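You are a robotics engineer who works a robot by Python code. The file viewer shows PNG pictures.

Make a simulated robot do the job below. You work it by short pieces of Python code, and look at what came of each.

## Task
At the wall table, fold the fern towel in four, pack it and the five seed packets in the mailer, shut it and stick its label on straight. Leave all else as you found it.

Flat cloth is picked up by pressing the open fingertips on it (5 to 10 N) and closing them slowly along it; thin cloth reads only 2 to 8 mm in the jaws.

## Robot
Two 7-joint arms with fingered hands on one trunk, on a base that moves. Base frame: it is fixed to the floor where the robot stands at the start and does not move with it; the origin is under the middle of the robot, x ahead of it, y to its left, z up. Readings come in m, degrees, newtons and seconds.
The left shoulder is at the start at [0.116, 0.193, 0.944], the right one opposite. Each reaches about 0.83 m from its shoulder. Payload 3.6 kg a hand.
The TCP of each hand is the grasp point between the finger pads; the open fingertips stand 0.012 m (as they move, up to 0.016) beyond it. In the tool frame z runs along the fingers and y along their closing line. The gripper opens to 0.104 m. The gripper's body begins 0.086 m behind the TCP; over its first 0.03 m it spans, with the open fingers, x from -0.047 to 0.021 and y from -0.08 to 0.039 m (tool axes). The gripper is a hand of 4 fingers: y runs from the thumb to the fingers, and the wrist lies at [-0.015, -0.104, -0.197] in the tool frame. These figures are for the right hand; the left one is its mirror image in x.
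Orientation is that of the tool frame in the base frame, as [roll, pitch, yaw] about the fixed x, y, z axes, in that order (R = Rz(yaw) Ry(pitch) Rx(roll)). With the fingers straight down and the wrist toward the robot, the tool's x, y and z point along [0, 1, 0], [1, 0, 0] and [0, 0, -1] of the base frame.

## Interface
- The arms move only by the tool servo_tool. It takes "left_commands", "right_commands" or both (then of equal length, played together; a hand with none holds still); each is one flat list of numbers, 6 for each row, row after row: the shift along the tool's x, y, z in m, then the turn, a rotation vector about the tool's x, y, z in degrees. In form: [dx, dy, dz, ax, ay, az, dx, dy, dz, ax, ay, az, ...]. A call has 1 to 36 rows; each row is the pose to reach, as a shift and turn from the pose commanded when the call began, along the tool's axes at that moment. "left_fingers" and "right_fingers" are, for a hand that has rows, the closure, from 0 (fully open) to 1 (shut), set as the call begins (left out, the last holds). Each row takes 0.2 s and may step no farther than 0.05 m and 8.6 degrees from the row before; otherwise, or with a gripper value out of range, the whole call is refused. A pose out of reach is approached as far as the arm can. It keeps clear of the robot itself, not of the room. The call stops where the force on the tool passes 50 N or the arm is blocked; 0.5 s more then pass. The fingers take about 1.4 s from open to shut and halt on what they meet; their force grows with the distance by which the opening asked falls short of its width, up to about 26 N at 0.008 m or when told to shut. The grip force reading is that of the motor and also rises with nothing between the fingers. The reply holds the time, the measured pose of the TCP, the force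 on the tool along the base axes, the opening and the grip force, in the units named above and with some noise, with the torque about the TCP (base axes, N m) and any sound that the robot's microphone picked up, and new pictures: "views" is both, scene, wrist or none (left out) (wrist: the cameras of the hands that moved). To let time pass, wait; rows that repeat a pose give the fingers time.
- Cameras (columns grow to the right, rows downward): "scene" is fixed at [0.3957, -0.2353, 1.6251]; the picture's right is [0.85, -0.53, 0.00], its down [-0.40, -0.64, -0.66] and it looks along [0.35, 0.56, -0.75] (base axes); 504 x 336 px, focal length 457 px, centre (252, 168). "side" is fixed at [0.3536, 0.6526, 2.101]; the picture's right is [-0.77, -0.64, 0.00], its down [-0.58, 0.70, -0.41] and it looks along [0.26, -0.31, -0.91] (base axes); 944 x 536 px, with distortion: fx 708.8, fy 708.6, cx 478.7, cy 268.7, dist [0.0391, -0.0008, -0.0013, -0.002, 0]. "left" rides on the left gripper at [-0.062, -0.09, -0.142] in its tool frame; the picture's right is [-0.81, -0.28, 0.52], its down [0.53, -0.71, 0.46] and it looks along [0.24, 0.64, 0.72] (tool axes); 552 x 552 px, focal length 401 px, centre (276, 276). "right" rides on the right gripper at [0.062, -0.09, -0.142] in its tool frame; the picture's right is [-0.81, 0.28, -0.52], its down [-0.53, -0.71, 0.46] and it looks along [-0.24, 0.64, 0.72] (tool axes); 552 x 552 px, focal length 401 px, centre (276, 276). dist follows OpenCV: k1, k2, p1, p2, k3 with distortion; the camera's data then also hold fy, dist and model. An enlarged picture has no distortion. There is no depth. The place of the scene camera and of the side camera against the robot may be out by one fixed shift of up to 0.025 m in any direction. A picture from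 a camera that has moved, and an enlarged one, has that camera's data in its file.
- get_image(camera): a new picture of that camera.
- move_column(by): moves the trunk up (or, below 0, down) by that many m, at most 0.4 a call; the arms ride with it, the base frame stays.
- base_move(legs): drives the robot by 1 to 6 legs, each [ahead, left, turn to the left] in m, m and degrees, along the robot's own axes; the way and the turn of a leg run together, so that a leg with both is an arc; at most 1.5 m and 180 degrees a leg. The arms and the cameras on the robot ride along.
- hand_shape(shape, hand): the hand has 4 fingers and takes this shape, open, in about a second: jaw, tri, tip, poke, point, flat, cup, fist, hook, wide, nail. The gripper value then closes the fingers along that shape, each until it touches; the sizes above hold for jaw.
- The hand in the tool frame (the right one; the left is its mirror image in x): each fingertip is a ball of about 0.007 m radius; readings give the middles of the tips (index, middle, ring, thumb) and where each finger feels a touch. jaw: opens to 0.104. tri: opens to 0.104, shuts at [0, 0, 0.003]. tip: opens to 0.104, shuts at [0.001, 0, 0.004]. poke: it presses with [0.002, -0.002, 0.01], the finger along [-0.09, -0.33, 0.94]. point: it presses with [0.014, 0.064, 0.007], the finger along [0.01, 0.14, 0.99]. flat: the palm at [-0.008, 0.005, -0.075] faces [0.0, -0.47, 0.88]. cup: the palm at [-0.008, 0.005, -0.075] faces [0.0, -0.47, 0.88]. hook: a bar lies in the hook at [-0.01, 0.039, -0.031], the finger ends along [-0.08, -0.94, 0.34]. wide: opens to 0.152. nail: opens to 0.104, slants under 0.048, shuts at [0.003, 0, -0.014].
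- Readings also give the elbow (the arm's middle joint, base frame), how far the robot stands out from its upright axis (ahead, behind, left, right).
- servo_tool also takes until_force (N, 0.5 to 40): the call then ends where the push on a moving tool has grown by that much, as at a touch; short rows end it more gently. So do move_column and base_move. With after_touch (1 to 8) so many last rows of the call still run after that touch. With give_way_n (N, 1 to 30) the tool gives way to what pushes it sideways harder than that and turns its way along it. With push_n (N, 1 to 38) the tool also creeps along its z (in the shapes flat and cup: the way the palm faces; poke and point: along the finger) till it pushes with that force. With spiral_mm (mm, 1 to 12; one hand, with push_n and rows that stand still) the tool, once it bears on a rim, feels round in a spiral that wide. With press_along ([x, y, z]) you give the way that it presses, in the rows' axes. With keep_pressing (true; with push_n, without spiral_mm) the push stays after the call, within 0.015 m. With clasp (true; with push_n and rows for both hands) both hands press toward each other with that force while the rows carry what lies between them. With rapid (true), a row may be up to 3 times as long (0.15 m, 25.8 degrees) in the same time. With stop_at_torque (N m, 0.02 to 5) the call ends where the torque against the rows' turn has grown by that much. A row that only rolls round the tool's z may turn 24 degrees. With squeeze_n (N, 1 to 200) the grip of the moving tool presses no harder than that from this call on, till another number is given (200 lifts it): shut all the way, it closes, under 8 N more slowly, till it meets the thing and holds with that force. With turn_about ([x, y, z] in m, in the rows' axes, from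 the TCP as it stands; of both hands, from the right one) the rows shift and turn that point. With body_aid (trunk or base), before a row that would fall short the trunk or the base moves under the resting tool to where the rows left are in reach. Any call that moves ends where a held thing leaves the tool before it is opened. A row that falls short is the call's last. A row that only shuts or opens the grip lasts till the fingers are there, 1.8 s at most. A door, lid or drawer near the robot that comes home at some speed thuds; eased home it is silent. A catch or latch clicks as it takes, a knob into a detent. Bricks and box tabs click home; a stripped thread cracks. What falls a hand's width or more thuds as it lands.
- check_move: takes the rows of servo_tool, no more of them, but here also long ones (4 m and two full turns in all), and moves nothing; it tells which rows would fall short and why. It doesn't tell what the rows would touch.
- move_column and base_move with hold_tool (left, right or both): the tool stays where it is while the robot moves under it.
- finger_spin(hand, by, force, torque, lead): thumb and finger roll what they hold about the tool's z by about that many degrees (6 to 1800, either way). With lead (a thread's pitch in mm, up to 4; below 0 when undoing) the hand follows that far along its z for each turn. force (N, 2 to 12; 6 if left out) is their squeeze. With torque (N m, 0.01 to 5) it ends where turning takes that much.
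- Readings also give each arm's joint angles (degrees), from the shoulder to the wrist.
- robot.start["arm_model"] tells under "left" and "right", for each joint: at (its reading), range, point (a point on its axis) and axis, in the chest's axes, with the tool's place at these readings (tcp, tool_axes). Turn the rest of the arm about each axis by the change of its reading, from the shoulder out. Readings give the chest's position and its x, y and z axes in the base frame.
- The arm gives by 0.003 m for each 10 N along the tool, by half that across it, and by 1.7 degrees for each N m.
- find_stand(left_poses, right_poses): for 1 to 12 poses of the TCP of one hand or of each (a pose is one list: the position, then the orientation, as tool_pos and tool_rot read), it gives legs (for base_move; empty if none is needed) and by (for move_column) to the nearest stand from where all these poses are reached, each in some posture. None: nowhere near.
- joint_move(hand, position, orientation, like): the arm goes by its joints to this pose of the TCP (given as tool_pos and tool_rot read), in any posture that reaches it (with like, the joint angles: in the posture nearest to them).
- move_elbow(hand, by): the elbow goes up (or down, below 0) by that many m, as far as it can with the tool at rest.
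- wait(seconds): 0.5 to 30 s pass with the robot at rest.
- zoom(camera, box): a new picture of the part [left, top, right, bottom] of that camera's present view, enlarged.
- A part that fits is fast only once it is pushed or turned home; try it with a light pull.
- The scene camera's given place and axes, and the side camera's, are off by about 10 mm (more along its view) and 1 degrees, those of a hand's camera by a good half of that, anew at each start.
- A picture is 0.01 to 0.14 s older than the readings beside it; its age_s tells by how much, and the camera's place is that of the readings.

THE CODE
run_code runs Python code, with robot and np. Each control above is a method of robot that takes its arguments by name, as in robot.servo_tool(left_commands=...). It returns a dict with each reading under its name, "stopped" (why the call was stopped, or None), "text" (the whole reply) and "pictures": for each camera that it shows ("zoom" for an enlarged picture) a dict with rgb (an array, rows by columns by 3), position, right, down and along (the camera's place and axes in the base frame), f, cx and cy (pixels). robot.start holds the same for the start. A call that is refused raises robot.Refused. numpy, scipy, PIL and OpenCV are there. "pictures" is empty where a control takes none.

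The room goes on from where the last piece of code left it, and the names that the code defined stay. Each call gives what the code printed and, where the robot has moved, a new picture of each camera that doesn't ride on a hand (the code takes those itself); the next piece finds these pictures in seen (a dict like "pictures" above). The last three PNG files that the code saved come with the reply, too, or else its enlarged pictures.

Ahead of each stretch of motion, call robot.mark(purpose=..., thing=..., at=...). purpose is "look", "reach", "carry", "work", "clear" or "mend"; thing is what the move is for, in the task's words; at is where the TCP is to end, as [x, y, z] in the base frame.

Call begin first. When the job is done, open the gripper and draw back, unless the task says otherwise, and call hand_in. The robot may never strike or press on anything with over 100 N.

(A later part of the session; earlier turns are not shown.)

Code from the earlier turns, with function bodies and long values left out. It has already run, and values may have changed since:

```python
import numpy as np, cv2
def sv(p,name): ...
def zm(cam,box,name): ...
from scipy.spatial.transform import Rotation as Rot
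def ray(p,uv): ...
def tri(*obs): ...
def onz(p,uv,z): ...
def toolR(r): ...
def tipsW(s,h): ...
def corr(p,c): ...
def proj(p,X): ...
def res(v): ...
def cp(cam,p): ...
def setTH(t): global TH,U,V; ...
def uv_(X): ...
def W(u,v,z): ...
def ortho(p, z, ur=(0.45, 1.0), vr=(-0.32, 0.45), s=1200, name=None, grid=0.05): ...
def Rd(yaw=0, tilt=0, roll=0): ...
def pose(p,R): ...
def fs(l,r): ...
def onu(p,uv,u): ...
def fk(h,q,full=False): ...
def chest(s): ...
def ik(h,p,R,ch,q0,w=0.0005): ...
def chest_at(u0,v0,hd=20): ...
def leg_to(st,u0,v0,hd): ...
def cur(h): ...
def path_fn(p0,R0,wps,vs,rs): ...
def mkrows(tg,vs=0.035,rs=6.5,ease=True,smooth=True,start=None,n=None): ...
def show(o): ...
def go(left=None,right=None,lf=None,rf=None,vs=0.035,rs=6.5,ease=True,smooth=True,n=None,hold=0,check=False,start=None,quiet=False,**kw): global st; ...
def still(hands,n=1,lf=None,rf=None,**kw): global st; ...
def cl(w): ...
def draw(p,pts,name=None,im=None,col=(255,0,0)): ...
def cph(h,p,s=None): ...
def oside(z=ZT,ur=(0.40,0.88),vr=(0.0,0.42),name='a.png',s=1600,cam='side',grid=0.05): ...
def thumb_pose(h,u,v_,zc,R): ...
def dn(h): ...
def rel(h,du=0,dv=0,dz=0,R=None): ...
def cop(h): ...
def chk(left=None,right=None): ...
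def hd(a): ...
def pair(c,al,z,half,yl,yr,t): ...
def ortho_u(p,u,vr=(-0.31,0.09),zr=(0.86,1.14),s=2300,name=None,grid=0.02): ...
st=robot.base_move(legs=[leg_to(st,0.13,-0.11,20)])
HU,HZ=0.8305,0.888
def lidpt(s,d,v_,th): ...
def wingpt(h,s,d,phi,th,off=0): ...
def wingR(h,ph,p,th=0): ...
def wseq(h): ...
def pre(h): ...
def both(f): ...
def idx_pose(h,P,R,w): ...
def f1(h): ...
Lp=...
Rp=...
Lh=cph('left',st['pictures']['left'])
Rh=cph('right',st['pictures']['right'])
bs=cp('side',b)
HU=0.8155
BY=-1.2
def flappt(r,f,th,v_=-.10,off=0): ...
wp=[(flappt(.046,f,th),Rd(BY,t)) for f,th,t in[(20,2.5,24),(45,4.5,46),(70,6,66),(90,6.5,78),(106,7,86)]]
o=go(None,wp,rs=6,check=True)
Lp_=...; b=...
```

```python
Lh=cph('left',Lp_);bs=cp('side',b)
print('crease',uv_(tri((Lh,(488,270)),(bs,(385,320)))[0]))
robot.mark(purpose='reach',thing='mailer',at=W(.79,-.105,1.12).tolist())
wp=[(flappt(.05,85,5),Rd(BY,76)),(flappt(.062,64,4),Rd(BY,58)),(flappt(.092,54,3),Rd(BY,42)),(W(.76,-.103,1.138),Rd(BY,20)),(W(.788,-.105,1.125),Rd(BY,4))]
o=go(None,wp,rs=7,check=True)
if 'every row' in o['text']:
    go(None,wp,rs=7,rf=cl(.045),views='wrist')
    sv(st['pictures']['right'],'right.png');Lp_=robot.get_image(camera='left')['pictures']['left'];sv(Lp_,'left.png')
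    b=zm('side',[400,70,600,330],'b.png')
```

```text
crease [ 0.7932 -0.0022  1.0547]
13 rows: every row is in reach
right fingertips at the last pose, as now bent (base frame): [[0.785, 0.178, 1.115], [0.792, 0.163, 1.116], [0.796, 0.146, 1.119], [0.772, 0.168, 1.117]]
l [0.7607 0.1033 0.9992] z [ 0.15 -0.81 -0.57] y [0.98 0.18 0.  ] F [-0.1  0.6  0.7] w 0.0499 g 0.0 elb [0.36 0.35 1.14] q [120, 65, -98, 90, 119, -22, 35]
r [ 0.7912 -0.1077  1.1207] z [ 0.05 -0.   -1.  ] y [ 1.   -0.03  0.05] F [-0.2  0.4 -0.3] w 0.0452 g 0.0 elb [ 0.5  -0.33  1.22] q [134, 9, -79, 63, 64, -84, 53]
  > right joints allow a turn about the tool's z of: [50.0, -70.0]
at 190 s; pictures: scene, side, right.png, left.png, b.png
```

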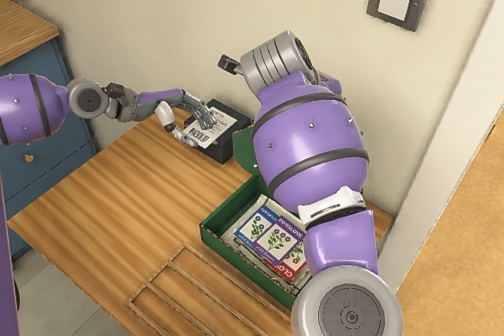

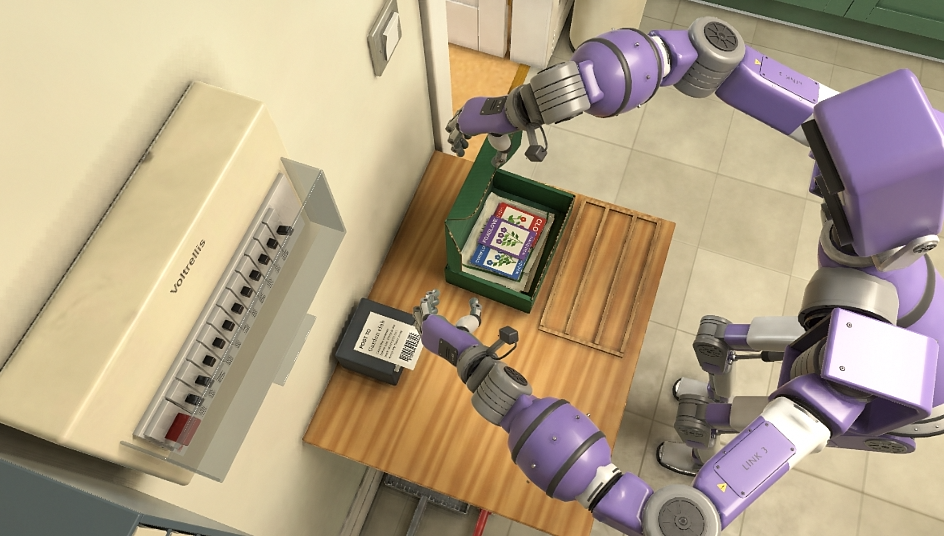

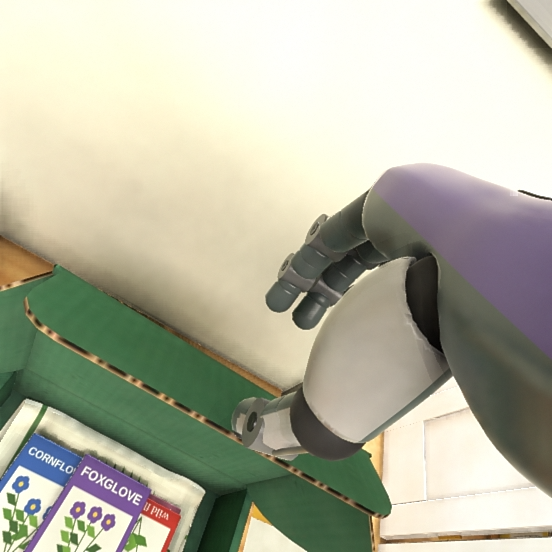

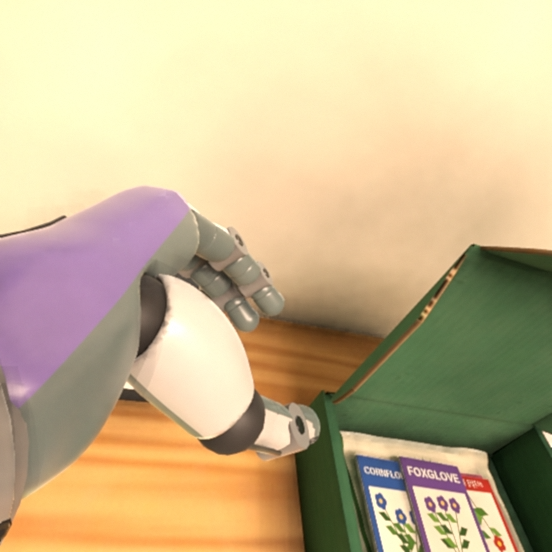

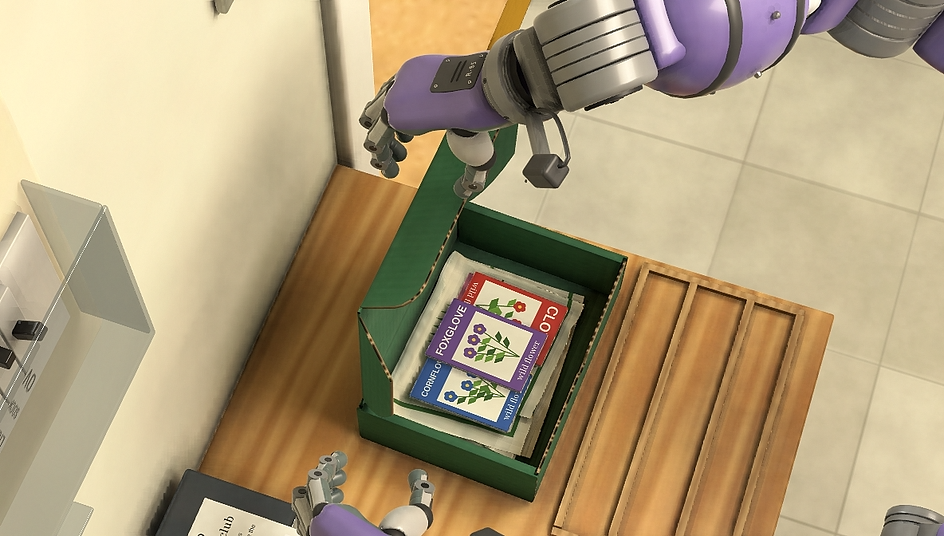

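```python
Lh=cph('left',Lp_);bs=cp('side',b);Rh=cph('right',st['pictures']['right'])
def line_tri(p1,a1,b1,p2,a2,b2):
    def pl(p,a,b_):
        o,d1=ray(p,a);_,d2=ray(p,b_);n=np.cross(d1,d2);n/=np.linalg.norm(n);return n,n@o
    n1,c1=pl(p1,a1,b1);n2,c2=pl(p2,a2,b2)
    return lambda v_: uv_(np.linalg.solve(np.array([n1,n2,V]),[c1,c2,v_]))
print('crease L',uv_(tri((Lh,(473,245)),(bs,(360,310)),(Rh,(57,264)))[0]))
e=line_tri(Rh,(57,338),(364,509),bs,(422,286),(462,207));print('edge',e(-.03),e(-.105),e(-.18))
print('crease',[uv_(onz(Rh,q,1.056)) for q in[(57,264),(270,392)]],[uv_(onz(bs,q,1.056)) for q in[(360,308),(440,142)]])
print('FRt',uv_(onz(bs,(626,257),.8885)),'FLb',uv_(onz(bs,(532,501),.8235)),'BLb',uv_(onz(bs,(360,436),.8235)))
print([uv_(t) for t in tipsW(st,'right')])
```

```text
crease L [ 0.8147 -0.0021  1.0577]
edge [ 0.7653 -0.03    1.0985] [ 0.7578 -0.105   1.1073] [ 0.7503 -0.18    1.1161]
crease [array([ 8.183e-01, -4.000e-04,  1.056e+00]), array([ 0.8114, -0.1375,  1.056 ])] [array([ 0.8146, -0.0061,  1.056 ]), array([ 0.8074, -0.178 ,  1.056 ])]
FRt [ 0.6359 -0.2229  0.8885] FLb [0.6472 0.0172 0.8235] BLb [0.8207 0.0095 0.8235]
[array([ 0.8215, -0.1024,  1.1181]), array([ 0.822 , -0.1197,  1.1184]), array([ 0.8196, -0.1361,  1.1222]), array([ 0.7614, -0.1071,  1.1162])]
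at 190 s; pictures: none, as the robot has not moved
```

```python
BY=-2.6;CU,CZ=.8115,1.056
def thumbflap(r,a,du=0,w=.045,t=2):
    a=np.radians(a);P=W(CU+du-r*np.sin(a)+.0095*np.cos(a),-.105,CZ+r*np.cos(a)+.0095*np.sin(a));R=Rd(BY,t)
    return (P-R@np.array([0,-(w/2+.0075),.003]),R)
robot.mark(purpose='work',thing='mailer',at=thumbflap(.042,128)[0].tolist())
go(None,[thumbflap(.051,45),thumbflap(.05,62,-.001),thumbflap(.047,88,-.003),thumbflap(.044,110,-.004),thumbflap(.042,130,-.003)],vs=0.012,hold=2,views='wrist');print(st['right_torque'],st['right_mean force'])
sv(st['pictures']['right'],'right.png');Lp_=robot.get_image(camera='left')['pictures']['left'];sv(Lp_,'left.png')
b=zm('side',[400,70,600,330],'b.png')
```

```text
l [0.76   0.1034 0.9995] z [ 0.15 -0.81 -0.57] y [0.98 0.18 0.  ] F [-0.1  0.3  0.8] w 0.0499 g 0.0 elb [0.36 0.35 1.14] q [120, 65, -98, 90, 119, -22, 35]
r [ 0.8008 -0.1059  1.0436] z [ 0.04 -0.   -1.  ] y [ 1.   -0.05  0.04] F [-0.7  1.5  8.9] w 0.0463 g 0.2 elb [ 0.51 -0.33  1.18] q [127, 10, -83, 65, 60, -79, 58]
  > right_touch: [-, -, -, [-0.0003, -0.0256, 0.0067]]
  > right joints allow a turn about the tool's z of: [50.0, -70.0]
[-0.07, 0.21, -0.03] [-1.49, 0.01, 7.96]
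at 192 s; pictures: scene, side, right.png, left.png, b.png
```

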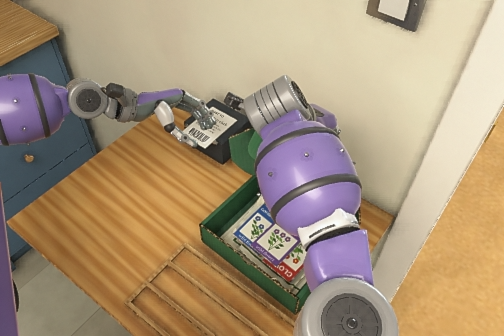

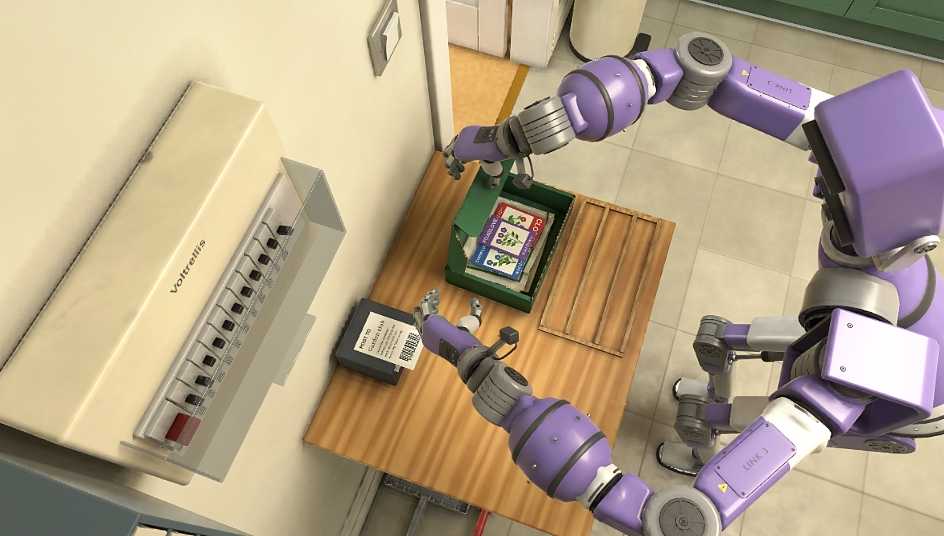

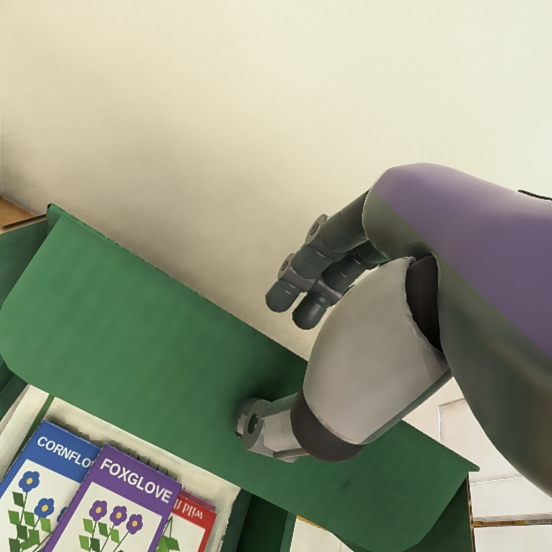

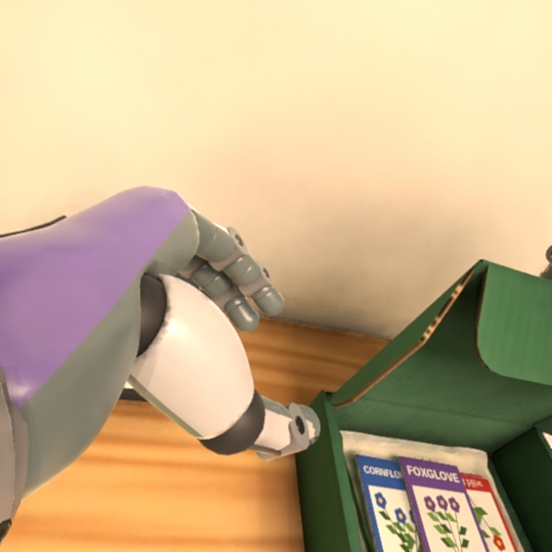

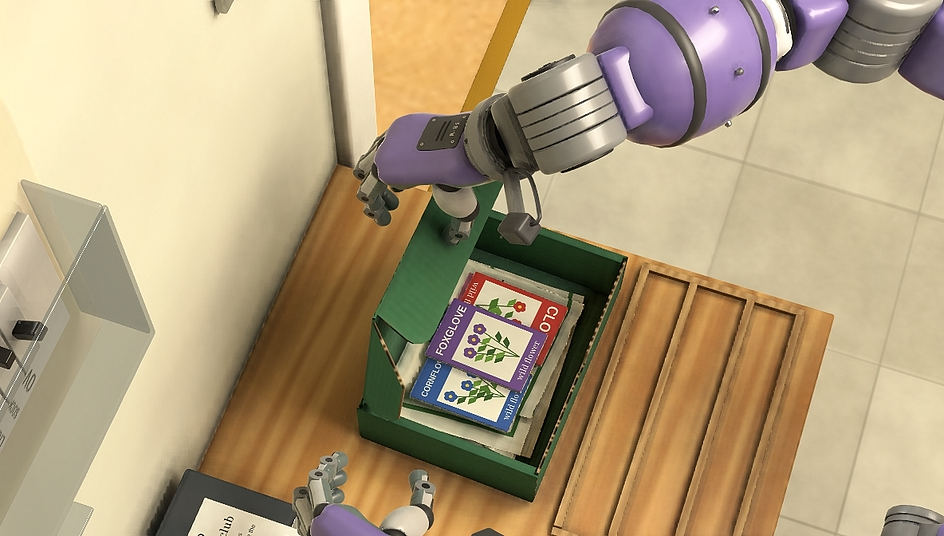

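```python
robot.mark(purpose='clear',thing='mailer',at=W(.79,-.105,1.11).tolist())
Rp=[thumbflap(.044,110,-.004),thumbflap(.047,85,-.002),thumbflap(.05,58,0),(W(.79,-.19,1.125),wingR('right',5,72)),(W(.78,-.29,1.085),wingR('right',12,50)),(W(.765,-.325,1.02),wingR('right',18,32))]
o=go(None,Rp,rs=7,vs=0.03,check=True)
if 'every row' in o['text']:
    go(None,Rp,rs=7,vs=0.03,quiet=True)
    robot.mark(purpose='reach',thing='mailer',at=W(.78,-.25,1.005).tolist())
    st=robot.hand_shape(shape='poke',hand='right');st=robot.hand_shape(shape='poke',hand='left');show(st);print(st['left_fingertips'],st['right_fingertips'])
    Lp_=robot.get_image(camera='left')['pictures']['left'];sv(Lp_,'left.png');Rp_=robot.get_image(camera='right')['pictures']['right'];sv(Rp_,'right.png')
    b=zm('side',[400,70,600,330],'b.png')
```

```text
13 rows: every row is in reach
right fingertips at the last pose, as now bent (base frame): [[0.861, -0.036, 1.019], [0.861, -0.045, 1.005], [0.862, -0.057, 0.993], [0.801, -0.042, 1.014]]
l [0.7606 0.1034 0.9991] z [ 0.15 -0.81 -0.57] y [0.98 0.18 0.  ] F [0.4 0.1 0.6] w 0.0002 g 0.0 elb [0.36 0.35 1.14] q [122, 65, -100, 90, 120, -22, 34]
r [ 0.7647 -0.3266  1.0175] z [ 0.26  0.81 -0.53] y [ 0.95 -0.31 -0.  ] F [-0.8 -0.2  0. ] w 0.0 g 0.0 elb [ 0.35 -0.57  1.08] q [93, 63, -60, 96, 82, -32, 65]
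[[-0.0022, 0.0032, 0.0041], [0.009, -0.0033, -0.042], [0.0244, -0.0058, -0.0522], [-0.0109, 0.0011, -0.0371]] [[0.0015, 0.001, 0.0031], [-0.0089, -0.0043, -0.0467], [-0.0252, -0.0084, -0.0554], [0.0063, -0.0027, -0.0415]]
at 199 s; pictures: scene, side, left.png, right.png, b.png
```

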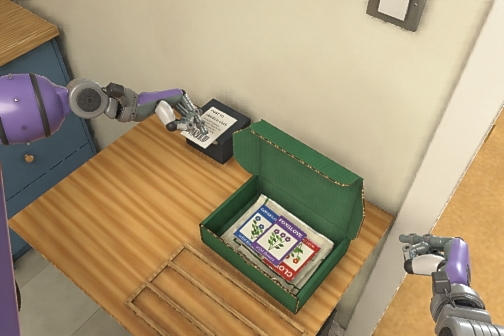

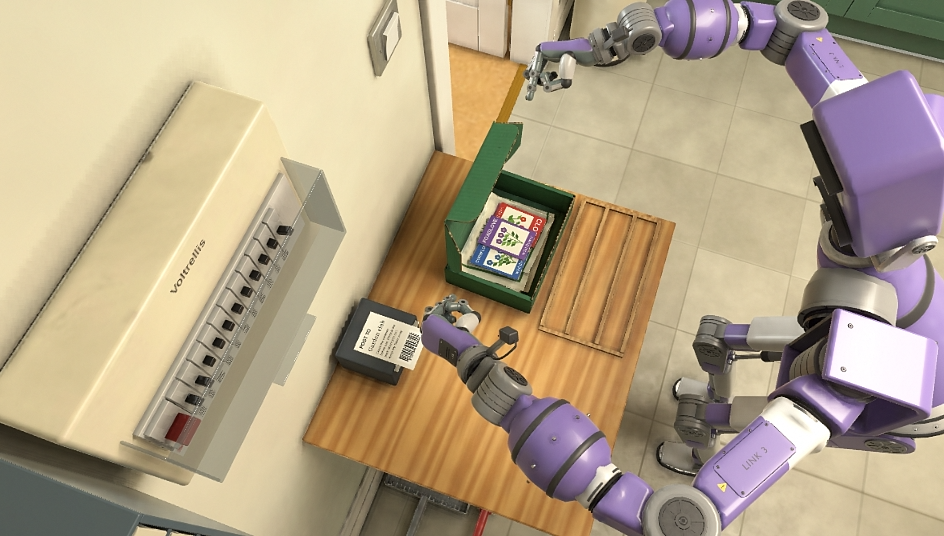

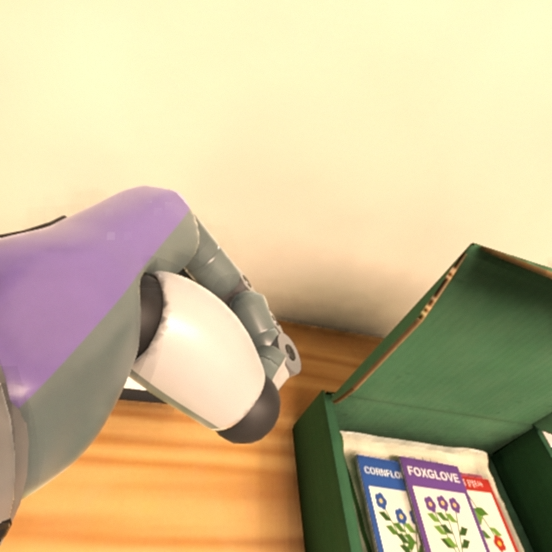

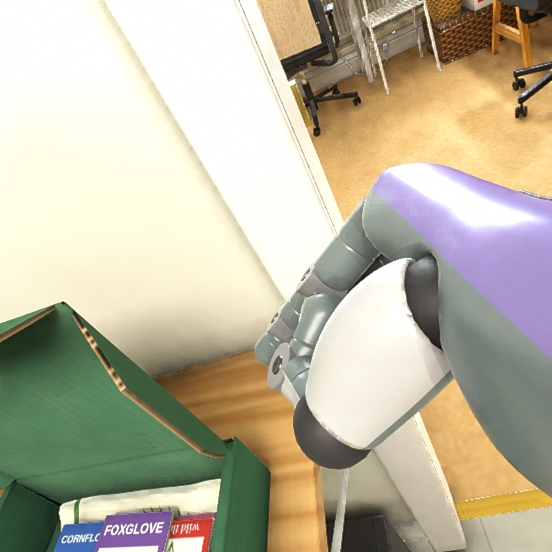

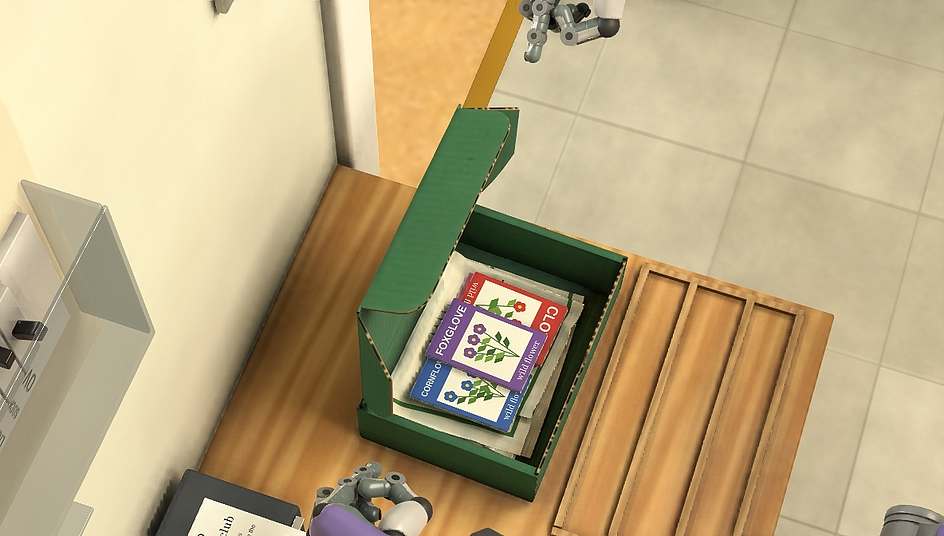

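```python
Lh=cph('left',Lp_);Rh=cph('right',Rp_);bs=cp('side',b);c_=zm('scene',[190,105,380,320],'a.png');cs=cp('scene',c_)
for nm,o_ in dict(tipL=[(Lh,(421,320)),(bs,(391,381))],rootL=[(Lh,(463,252)),(bs,(359,316))],crL=[(Lh,(473,245)),(bs,(360,310))],crR=[(Rh,(63,303)),(bs,(459,106))],tipR=[(Rh,(123,389)),(bs,(519,109))],BLb=[(Lh,(294,430)),(bs,(360,436))]).items():
    X,r=tri(*o_);print(nm,uv_(X),r)
print('hingeR',uv_(onz(Rh,(226,440),.889)),uv_(onz(Rh,(238,438),.889)),'hingeL',uv_(onz(Lh,(331,394),.889)),uv_(onz(Lh,(322,393),.889)))
print('wall R inner',uv_(onz(Rh,(217,551),.8885)),'wall L inner',uv_(onz(Lh,(366,551),.8885)))
for h in('left','right'): print([uv_(t) for t in tipsW(st,h)][0])
```

```text
tipL [0.7736 0.0348 1.0295] [0.0001, 0.0001]
rootL [ 0.815  -0.0014  1.0494] [0.0009, 0.0009]
crL [ 0.8147 -0.0038  1.0555] [0.0011, 0.0011]
crR [ 0.8064 -0.2201  1.056 ] [0.0022, 0.0022]
tipR [ 0.7616 -0.253   1.0286] [0.002, 0.002]
BLb [0.8211 0.0071 0.82  ] [0.001, 0.001]
hingeR [ 0.8116 -0.2238  0.889 ] [ 0.8108 -0.2344  0.889 ] hingeL [0.818  0.0031 0.889 ] [0.818  0.0114 0.889 ]
wall R inner [ 0.7382 -0.2244  0.8885] wall L inner [0.7088 0.0051 0.8885]
[0.7646 0.0994 0.9986]
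[ 0.7667 -0.3237  1.0171]
at 199 s; pictures: a.png
```

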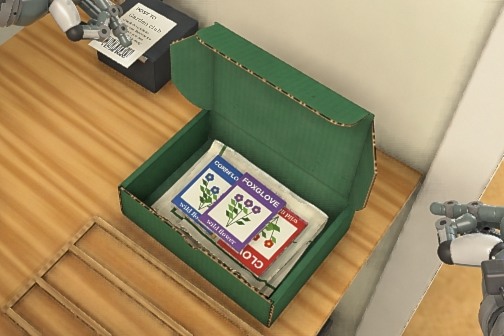

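```python
BOX=dict(u=.813,v=-.111,yaw=-2.3)
def B(a,b_,z):   # a: along box u from the hinge line, b: along box v from the centre
    y=np.radians(BOX['yaw']);return W(BOX['u']+a*np.cos(y)-b_*np.sin(y),BOX['v']+a*np.sin(y)+b_*np.cos(y),z)
def lidB(s,d,b_,th):
    t=np.radians(th);return B(-s*np.sin(t)-d*np.cos(t),b_,HZ+s*np.cos(t)-d*np.sin(t))
def wingB(h,s,d,phi,th,off=0):
    sg=1 if h=='left' else -1;f=np.radians(phi)
    return lidB(s,d*np.sin(f)-off*np.cos(f),sg*(.109+d*np.cos(f)+off*np.sin(f)),th)
def Rz(a): return Rot.from_euler('z',a,degrees=True).as_matrix()
TIP={'left':np.array([-.0022,.0025,.0037]),'right':np.array([.0018,.001,.0033])}
def poke(h,P,R): return (P-R@TIP[h],R)
def f2(h):
    R=Rz(BOX['yaw'])@wingR(h,28,30)
    return [poke(h,wingB(h,.119,d,f,.7,o_),R) for d,f,o_ in[(.045,42,.016),(.045,52,.0085),(.0425,74,.0085),(.040,97,.0085)]]
robot.mark(purpose='work',thing='mailer',at=f2('left')[-1][0].tolist())
o=go(*both(f2),vs=0.012,check=True)
if 'every row' in o['text']:
    go(*both(f2),vs=0.012,hold=2,views='wrist')
    for h in('left','right'): sv(st['pictures'][h],h+'.png');print(uv_(tipsW(st,h)[0]),st[h+'_mean force'])
    b=zm('side',[400,70,600,330],'b.png')
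```

```text
11 rows: every row is in reach
left fingertips at the last pose, as now bent (base frame): [[0.728, 0.27, 1.006], [0.691, 0.297, 1.019], [0.677, 0.306, 1.01], [0.704, 0.291, 1.034]]
right fingertips at the last pose, as now bent (base frame): [[0.797, 0.056, 1.005], [0.783, 0.009, 1.02], [0.776, -0.005, 1.011], [0.786, 0.021, 1.03]]
l [0.7709 0.0073 1.0065] z [ 0.37 -0.78 -0.5 ] y [ 0.9   0.43 -0.01] F [0.8 2.5 1.7] w 0.0002 g 0.1 elb [0.39 0.31 1.04] q [86, 52, -54, 106, 41, -43, 105]
r [ 0.7651 -0.2231  1.006 ] z [ 0.44  0.75 -0.5 ] y [ 0.86 -0.5   0.  ] F [-0.7 -3.9  2. ] w 0.0 g 0.1 elb [ 0.39 -0.53  1.03] q [87, 49, -56, 110, 31, -49, 115]
  > left_touch: [[-0.0051, 0.0048, 0.0112], -, -, -]
  > right_touch: [[0.0054, 0.0045, 0.0108], -, -, -]
  > left joints allow a turn about the tool's z of: [150.0, -140.0]
  > right joints allow a turn about the tool's z of: [120.0, -360.0]
[0.7751 0.0045 1.0071] [-0.79, 2.22, 0.98]
[ 0.7677 -0.2207  1.0057] [0.93, -3.1, 0.87]
at 203 s; pictures: scene, side, left.png, right.png, b.png
```

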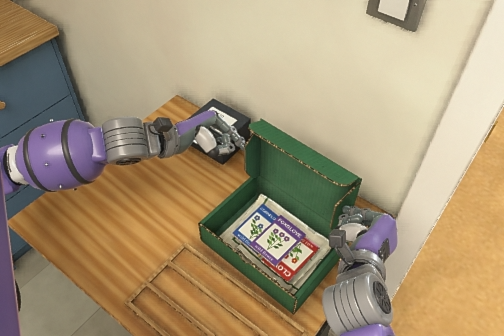

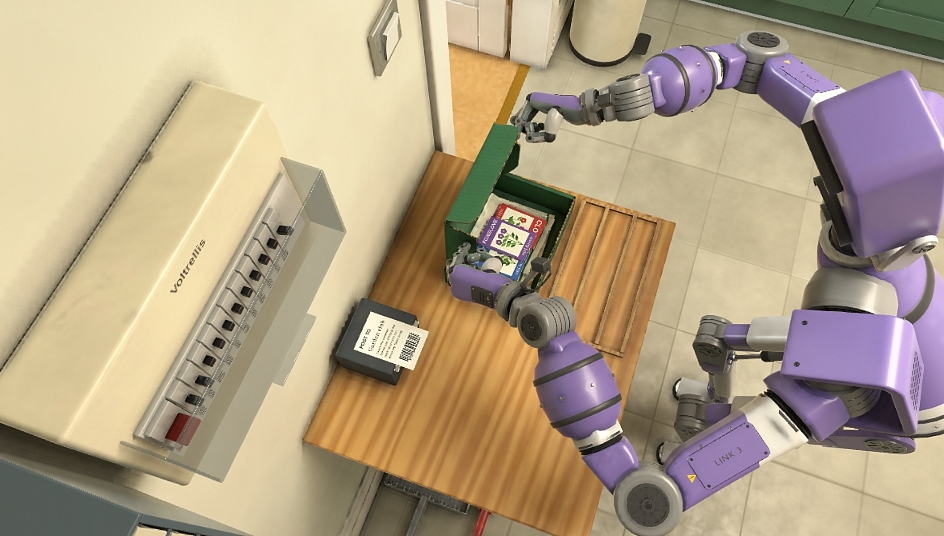

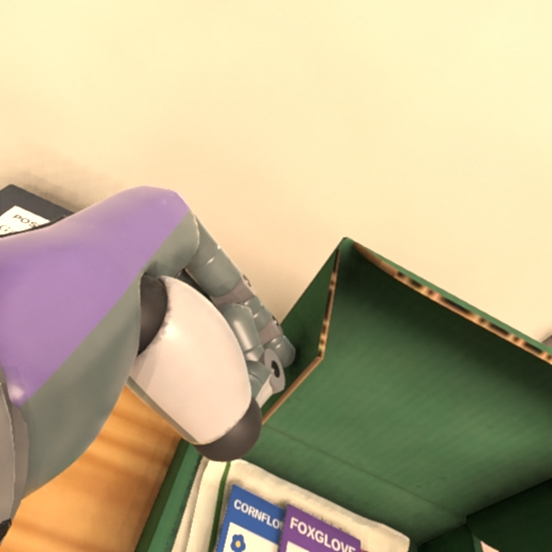

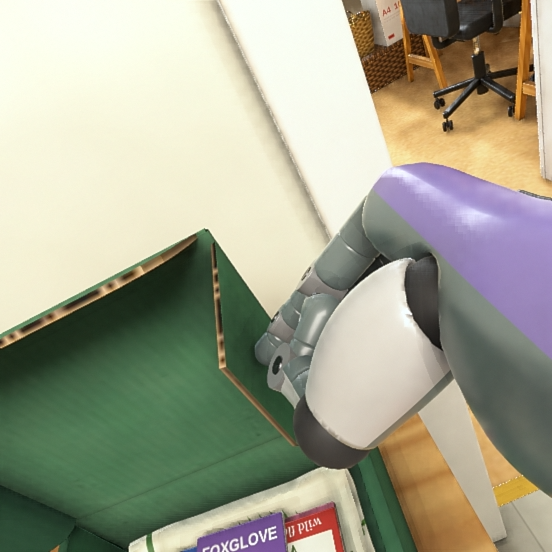

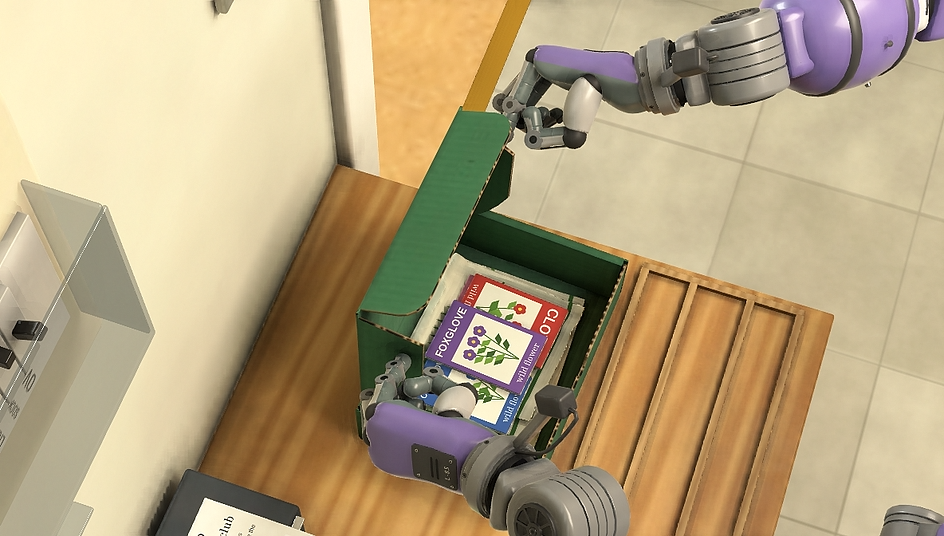

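```python
BOX.update(v=-.110)
def lidpose(h,th,s=.1175,d=.040,phi=97):
    R=Rz(BOX['yaw'])@wingR(h,28-th*.2,30+th*.4,th*.4)
    return poke(h,wingB(h,s,d,phi,th,.0085),R)
robot.mark(purpose='work',thing='mailer',at=lidpose('left',52)[0].tolist())
go(*both(lambda h:[lidpose(h,th) for th in(8,18,28)]),vs=0.012,hold=2,views='wrist')
for h in('left','right'): sv(st['pictures'][h],h+'.png');print(uv_(tipsW(st,h)[0]),st[h+'_mean force'])
b=zm('side',[400,70,600,330],'b.png')
```

```text
l [0.7234 0.0103 0.9712] z [ 0.38 -0.71 -0.59] y [0.92 0.34 0.19] F [-0.4 -0.9  0.3] w 0.0002 g 0.1 elb [0.35 0.33 1.03] q [78, 57, -54, 117, 26, -41, 104]
r [ 0.7146 -0.2225  0.9716] z [ 0.43  0.68 -0.6 ] y [ 0.89 -0.42  0.17] F [ 0.3  0.1 -0.3] w 0.0 g 0.0 elb [ 0.36 -0.55  1.03] q [80, 55, -57, 120, 19, -49, 113]
  > left joints allow a turn about the tool's z of: [360.0, -120.0]
  > right joints allow a turn about the tool's z of: [110.0, -360.0]
[0.7244 0.0064 0.9706] [0.22, 0.34, 0.1]
[ 0.7168 -0.2191  0.9713] [0.32, -0.3, -0.07]
at 205 s; pictures: scene, side, left.png, right.png, b.png
```

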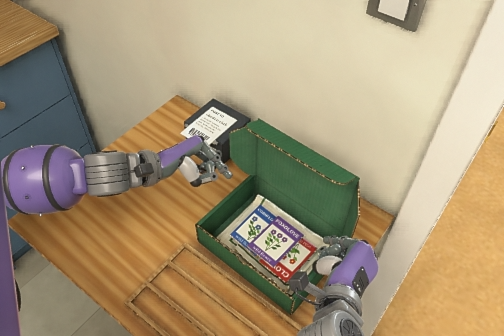

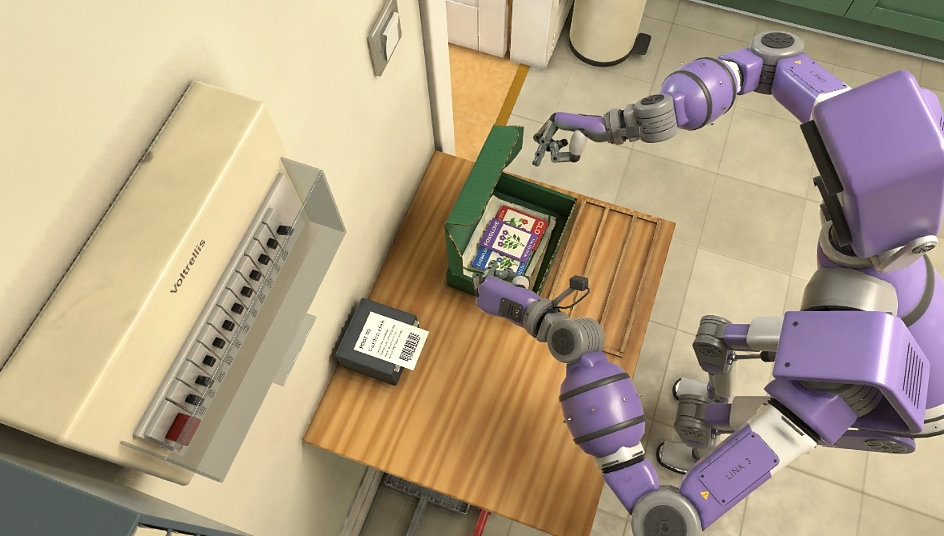

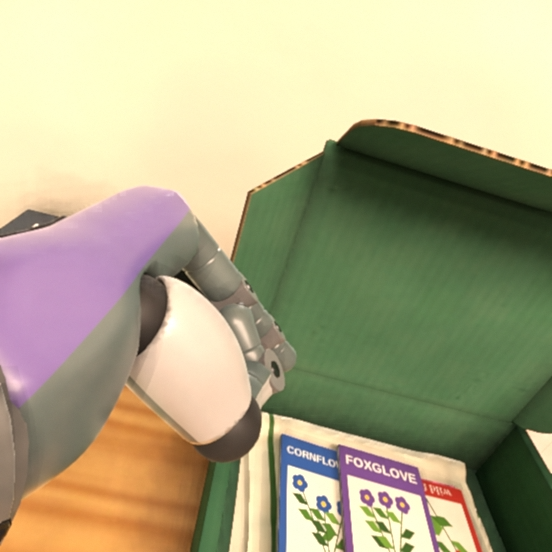

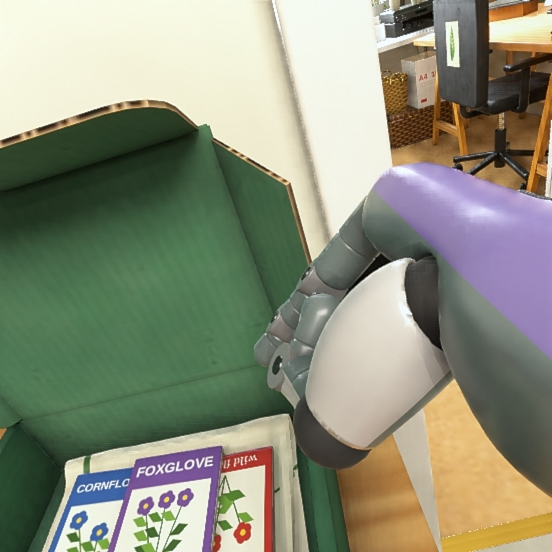

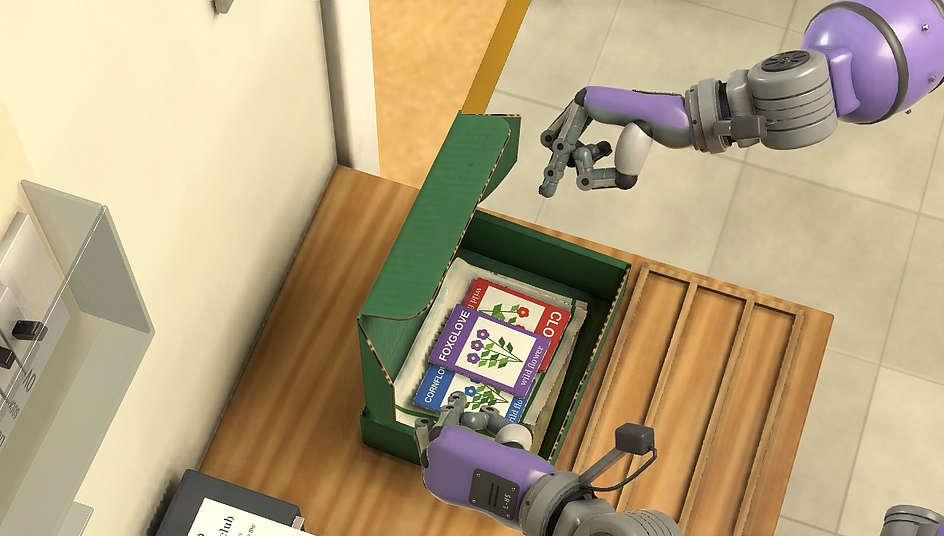

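```python
robot.mark(purpose='mend',thing='mailer',at=W(.70,.075,1.0).tolist())
go([(W(.70,.075,1.005),Rz(-2.3)@wingR('left',40,35))],[(W(.69,-.275,1.005),Rz(-2.3)@wingR('right',40,35))],quiet=True)
st=robot.hand_shape(shape='jaw',hand='left');st=robot.hand_shape(shape='jaw',hand='right');show(st)
Lp_=robot.get_image(camera='left')['pictures']['left'];sv(Lp_,'left.png');Rp_=robot.get_image(camera='right')['pictures']['right'];sv(Rp_,'right.png')
b=zm('side',[400,70,600,330],'b.png')
```

```text
l [0.7007 0.0739 1.0038] z [ 0.5  -0.65 -0.57] y [0.79 0.61 0.  ] F [0.  0.  0.1] w 0.0976 g 0.0 elb [0.32 0.36 1.06] q [77, 66, -47, 126, 31, -57, 121]
r [ 0.6893 -0.2736  1.0046] z [ 0.55  0.61 -0.57] y [ 0.74 -0.67  0.  ] F [ 1.5 -0.   1.4] w 0.0939 g 0.0 elb [ 0.34 -0.56  1.04] q [80, 60, -51, 130, 24, -69, 127]
at 210 s; pictures: scene, side, left.png, right.png, b.png
```

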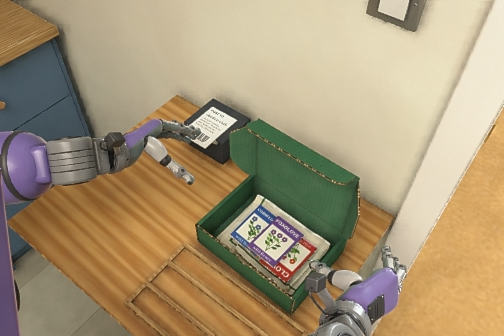

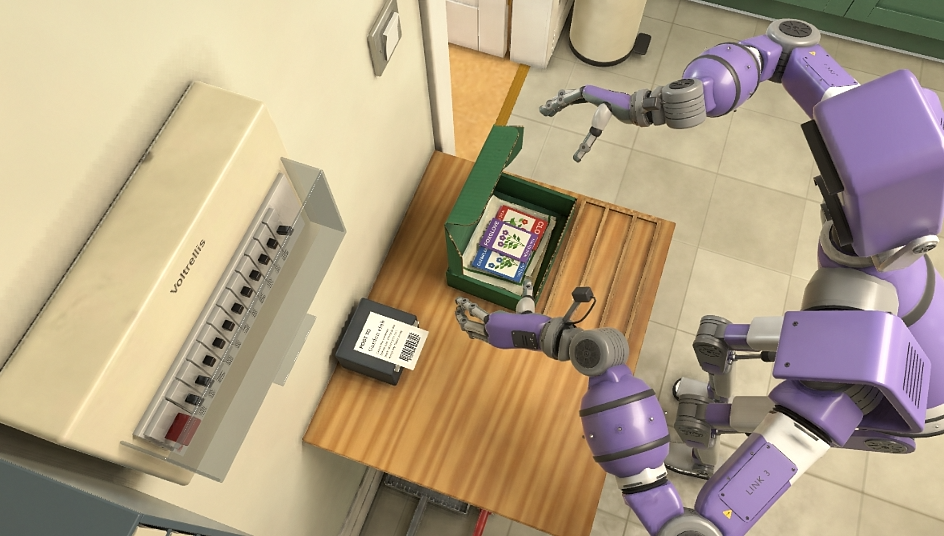

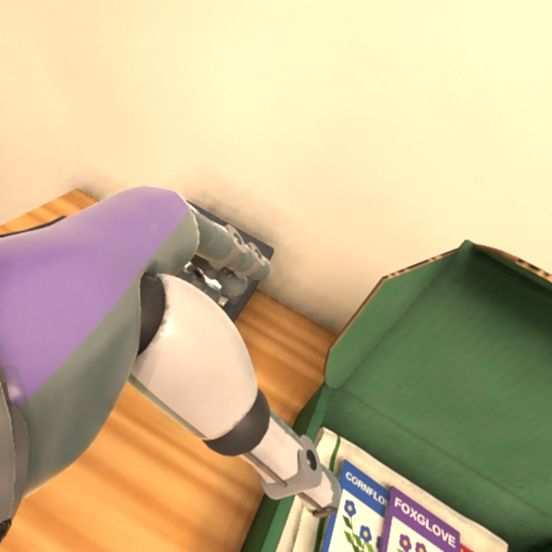

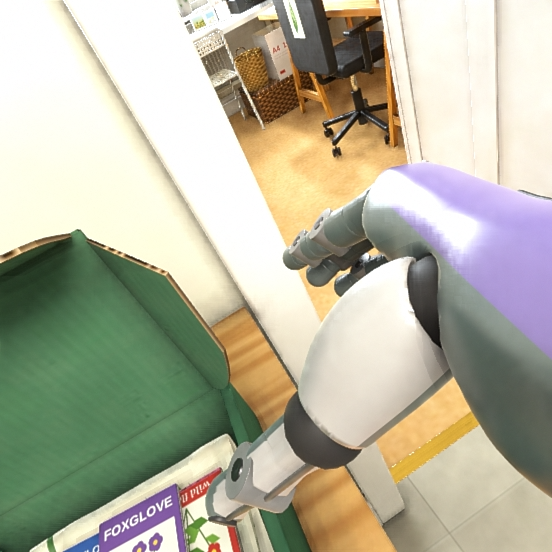

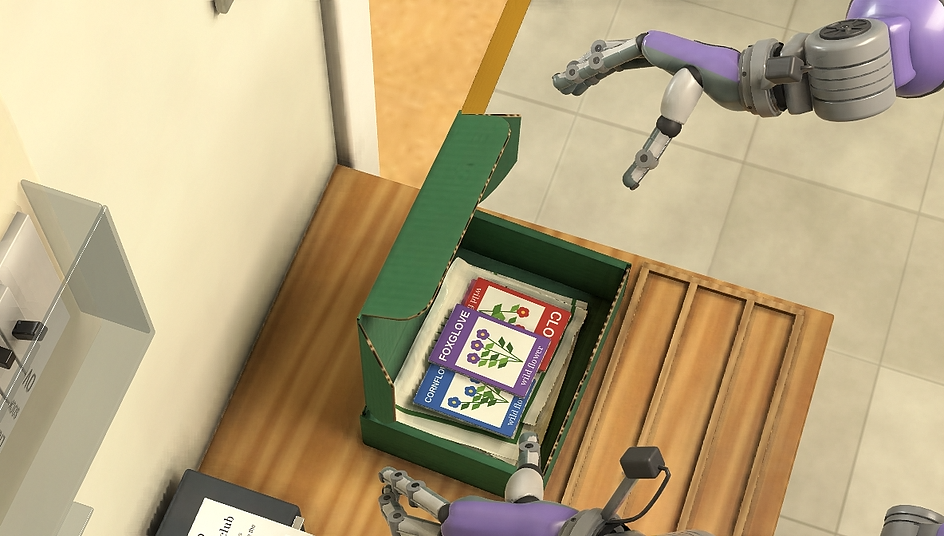

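```python
Lh=cph('left',Lp_);Rh=cph('right',Rp_);bs=cp('side',b)
for nm,o_ in dict(tipL=[(Lh,(383,278)),(bs,(393,387))],crL=[(Lh,(468,241)),(bs,(360,316))],crR=[(Rh,(78,230)),(bs,(460,112))],tipR=[(Rh,(167,273)),(bs,(520,116))]).items():
    X,r=tri(*o_);print(nm,uv_(X),r)
print('FRt',uv_(onz(bs,(630,265),.8885)),'BLb',uv_(onz(bs,(362,443),.821)))
print('hinge',uv_(onz(Lh,(329,387),.889)),uv_(onz(Rh,(223,389),.889)))
```

```text
tipL [0.77   0.0404 1.0309] [0.0004, 0.0004]
crL [0.8119 0.0025 1.057 ] [0.0012, 0.0012]
crR [ 0.8025 -0.2144  1.058 ] [0.0028, 0.0028]
tipR [ 0.7573 -0.246   1.0309] [0.0023, 0.0023]
FRt [ 0.6299 -0.2158  0.8885] BLb [0.8169 0.0146 0.821 ]
hinge [0.8079 0.013  0.889 ] [ 0.801 -0.221  0.889]
at 210 s; pictures: none, as the robot has not moved
```

```python
BOX.update(u=.809,v=-.105,yaw=-2.5)
SG,DG=.105,.038
def WR(h,ph,p,th=0): return Rz(BOX['yaw'])@wingR(h,ph,p,th)
robot.mark(purpose='reach',thing='mailer',at=wingB('left',SG,DG,52,.7).tolist())
go(*both(lambda h:[(wingB(h,.112,.085,52,.7),WR(h,47,35)),(wingB(h,.106,.055,52,.7),WR(h,52,35)),(wingB(h,SG,DG,53,.7),WR(h,53,35))]),vs=0.014,lf=cl(.028),rf=cl(.028),quiet=True)
still(['left','right'],n=2,lf=1,rf=1,squeeze_n=9)
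robot.mark(purpose='work',thing='mailer',at=wingB('left',SG,DG,97,.7).tolist())
go(*both(lambda h:[(wingB(h,SG,DG,f,1),WR(h,fh,35)) for f,fh in[(75,63),(97,72)]]),rs=4,hold=2,views='wrist')
for h in('left','right'): sv(st['pictures'][h],h+'.png');print(st[h+'_mean force'],st[h+'_torque'])
b=zm('side',[400,70,600,330],'b.png')
```

```text
l [0.7822 0.0278 0.9949] z [ 0.63 -0.52 -0.57] y [ 0.64  0.77 -0.01] F [-0.1 -0.2  0.9] w 0.0 g 9.3 elb [0.41 0.27 1.01] q [84, 42, -53, 110, 16, -74, 126]
r [ 0.7715 -0.2349  0.9913] z [ 0.68  0.46 -0.57] y [ 0.56 -0.83 -0.  ] F [ 0.1 -0.7 -0.5] w 0.0018 g 8.6 elb [ 0.42 -0.47  1.01] q [86, 37, -56, 112, 11, -83, 131]
  > left_touch: [[-0.0048, 0.0004, 0.0047], [0.0118, 0.001, 0.0043], -, [0.0003, -0.0027, 0.0024]]
  > right_touch: [[0.0063, -0.0002, 0.0025], [-0.0112, 0.0001, 0.0034], [-0.0285, -0.0007, 0.0021], [-0.0006, -0.0035, 0.0025]]
  > left joints allow a turn about the tool's z of: [360.0, -90.0]
  > right joints allow a turn about the tool's z of: [80.0, -360.0]
l [0.7737 0.0039 0.9933] z [ 0.77 -0.28 -0.57] y [0.34 0.94 0.01] F [-1.   6.3  3.5] w 0.0 g 9.1 elb [0.45 0.2  1.  ] q [87, 28, -58, 108, 1, -100, 137]
r [ 0.7645 -0.2115  0.9947] z [ 0.79  0.21 -0.57] y [ 0.26 -0.97  0.  ] F [-1.6 -5.6 -1.7] w 0.0025 g 8.9 elb [ 0.46 -0.4   1.  ] q [89, 22, -61, 106, -2, -106, 141]
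  > left_touch: [[-0.007, 0.0026, 0.0071], [0.0096, -0.0012, 0.0051], -, [-0.0001, -0.0035, 0.0016]]
  > right_touch: [[0.007, 0.0044, 0.0053], [-0.0075, 0.0024, 0.008], -, [-0.0006, -0.0022, -0.0004]]
  > left joints allow a turn about the tool's z of: [360.0, -60.0]
  > right joints allow a turn about the tool's z of: [40.0, -360.0]
[-2.56, 5.46, 3.14] [0.03, -0.01, 0.17]
[2.06, -6.52, -0.71] [-0.07, -0.01, -0.15]
at 216 s; pictures: scene, side, left.png, right.png, b.png
```

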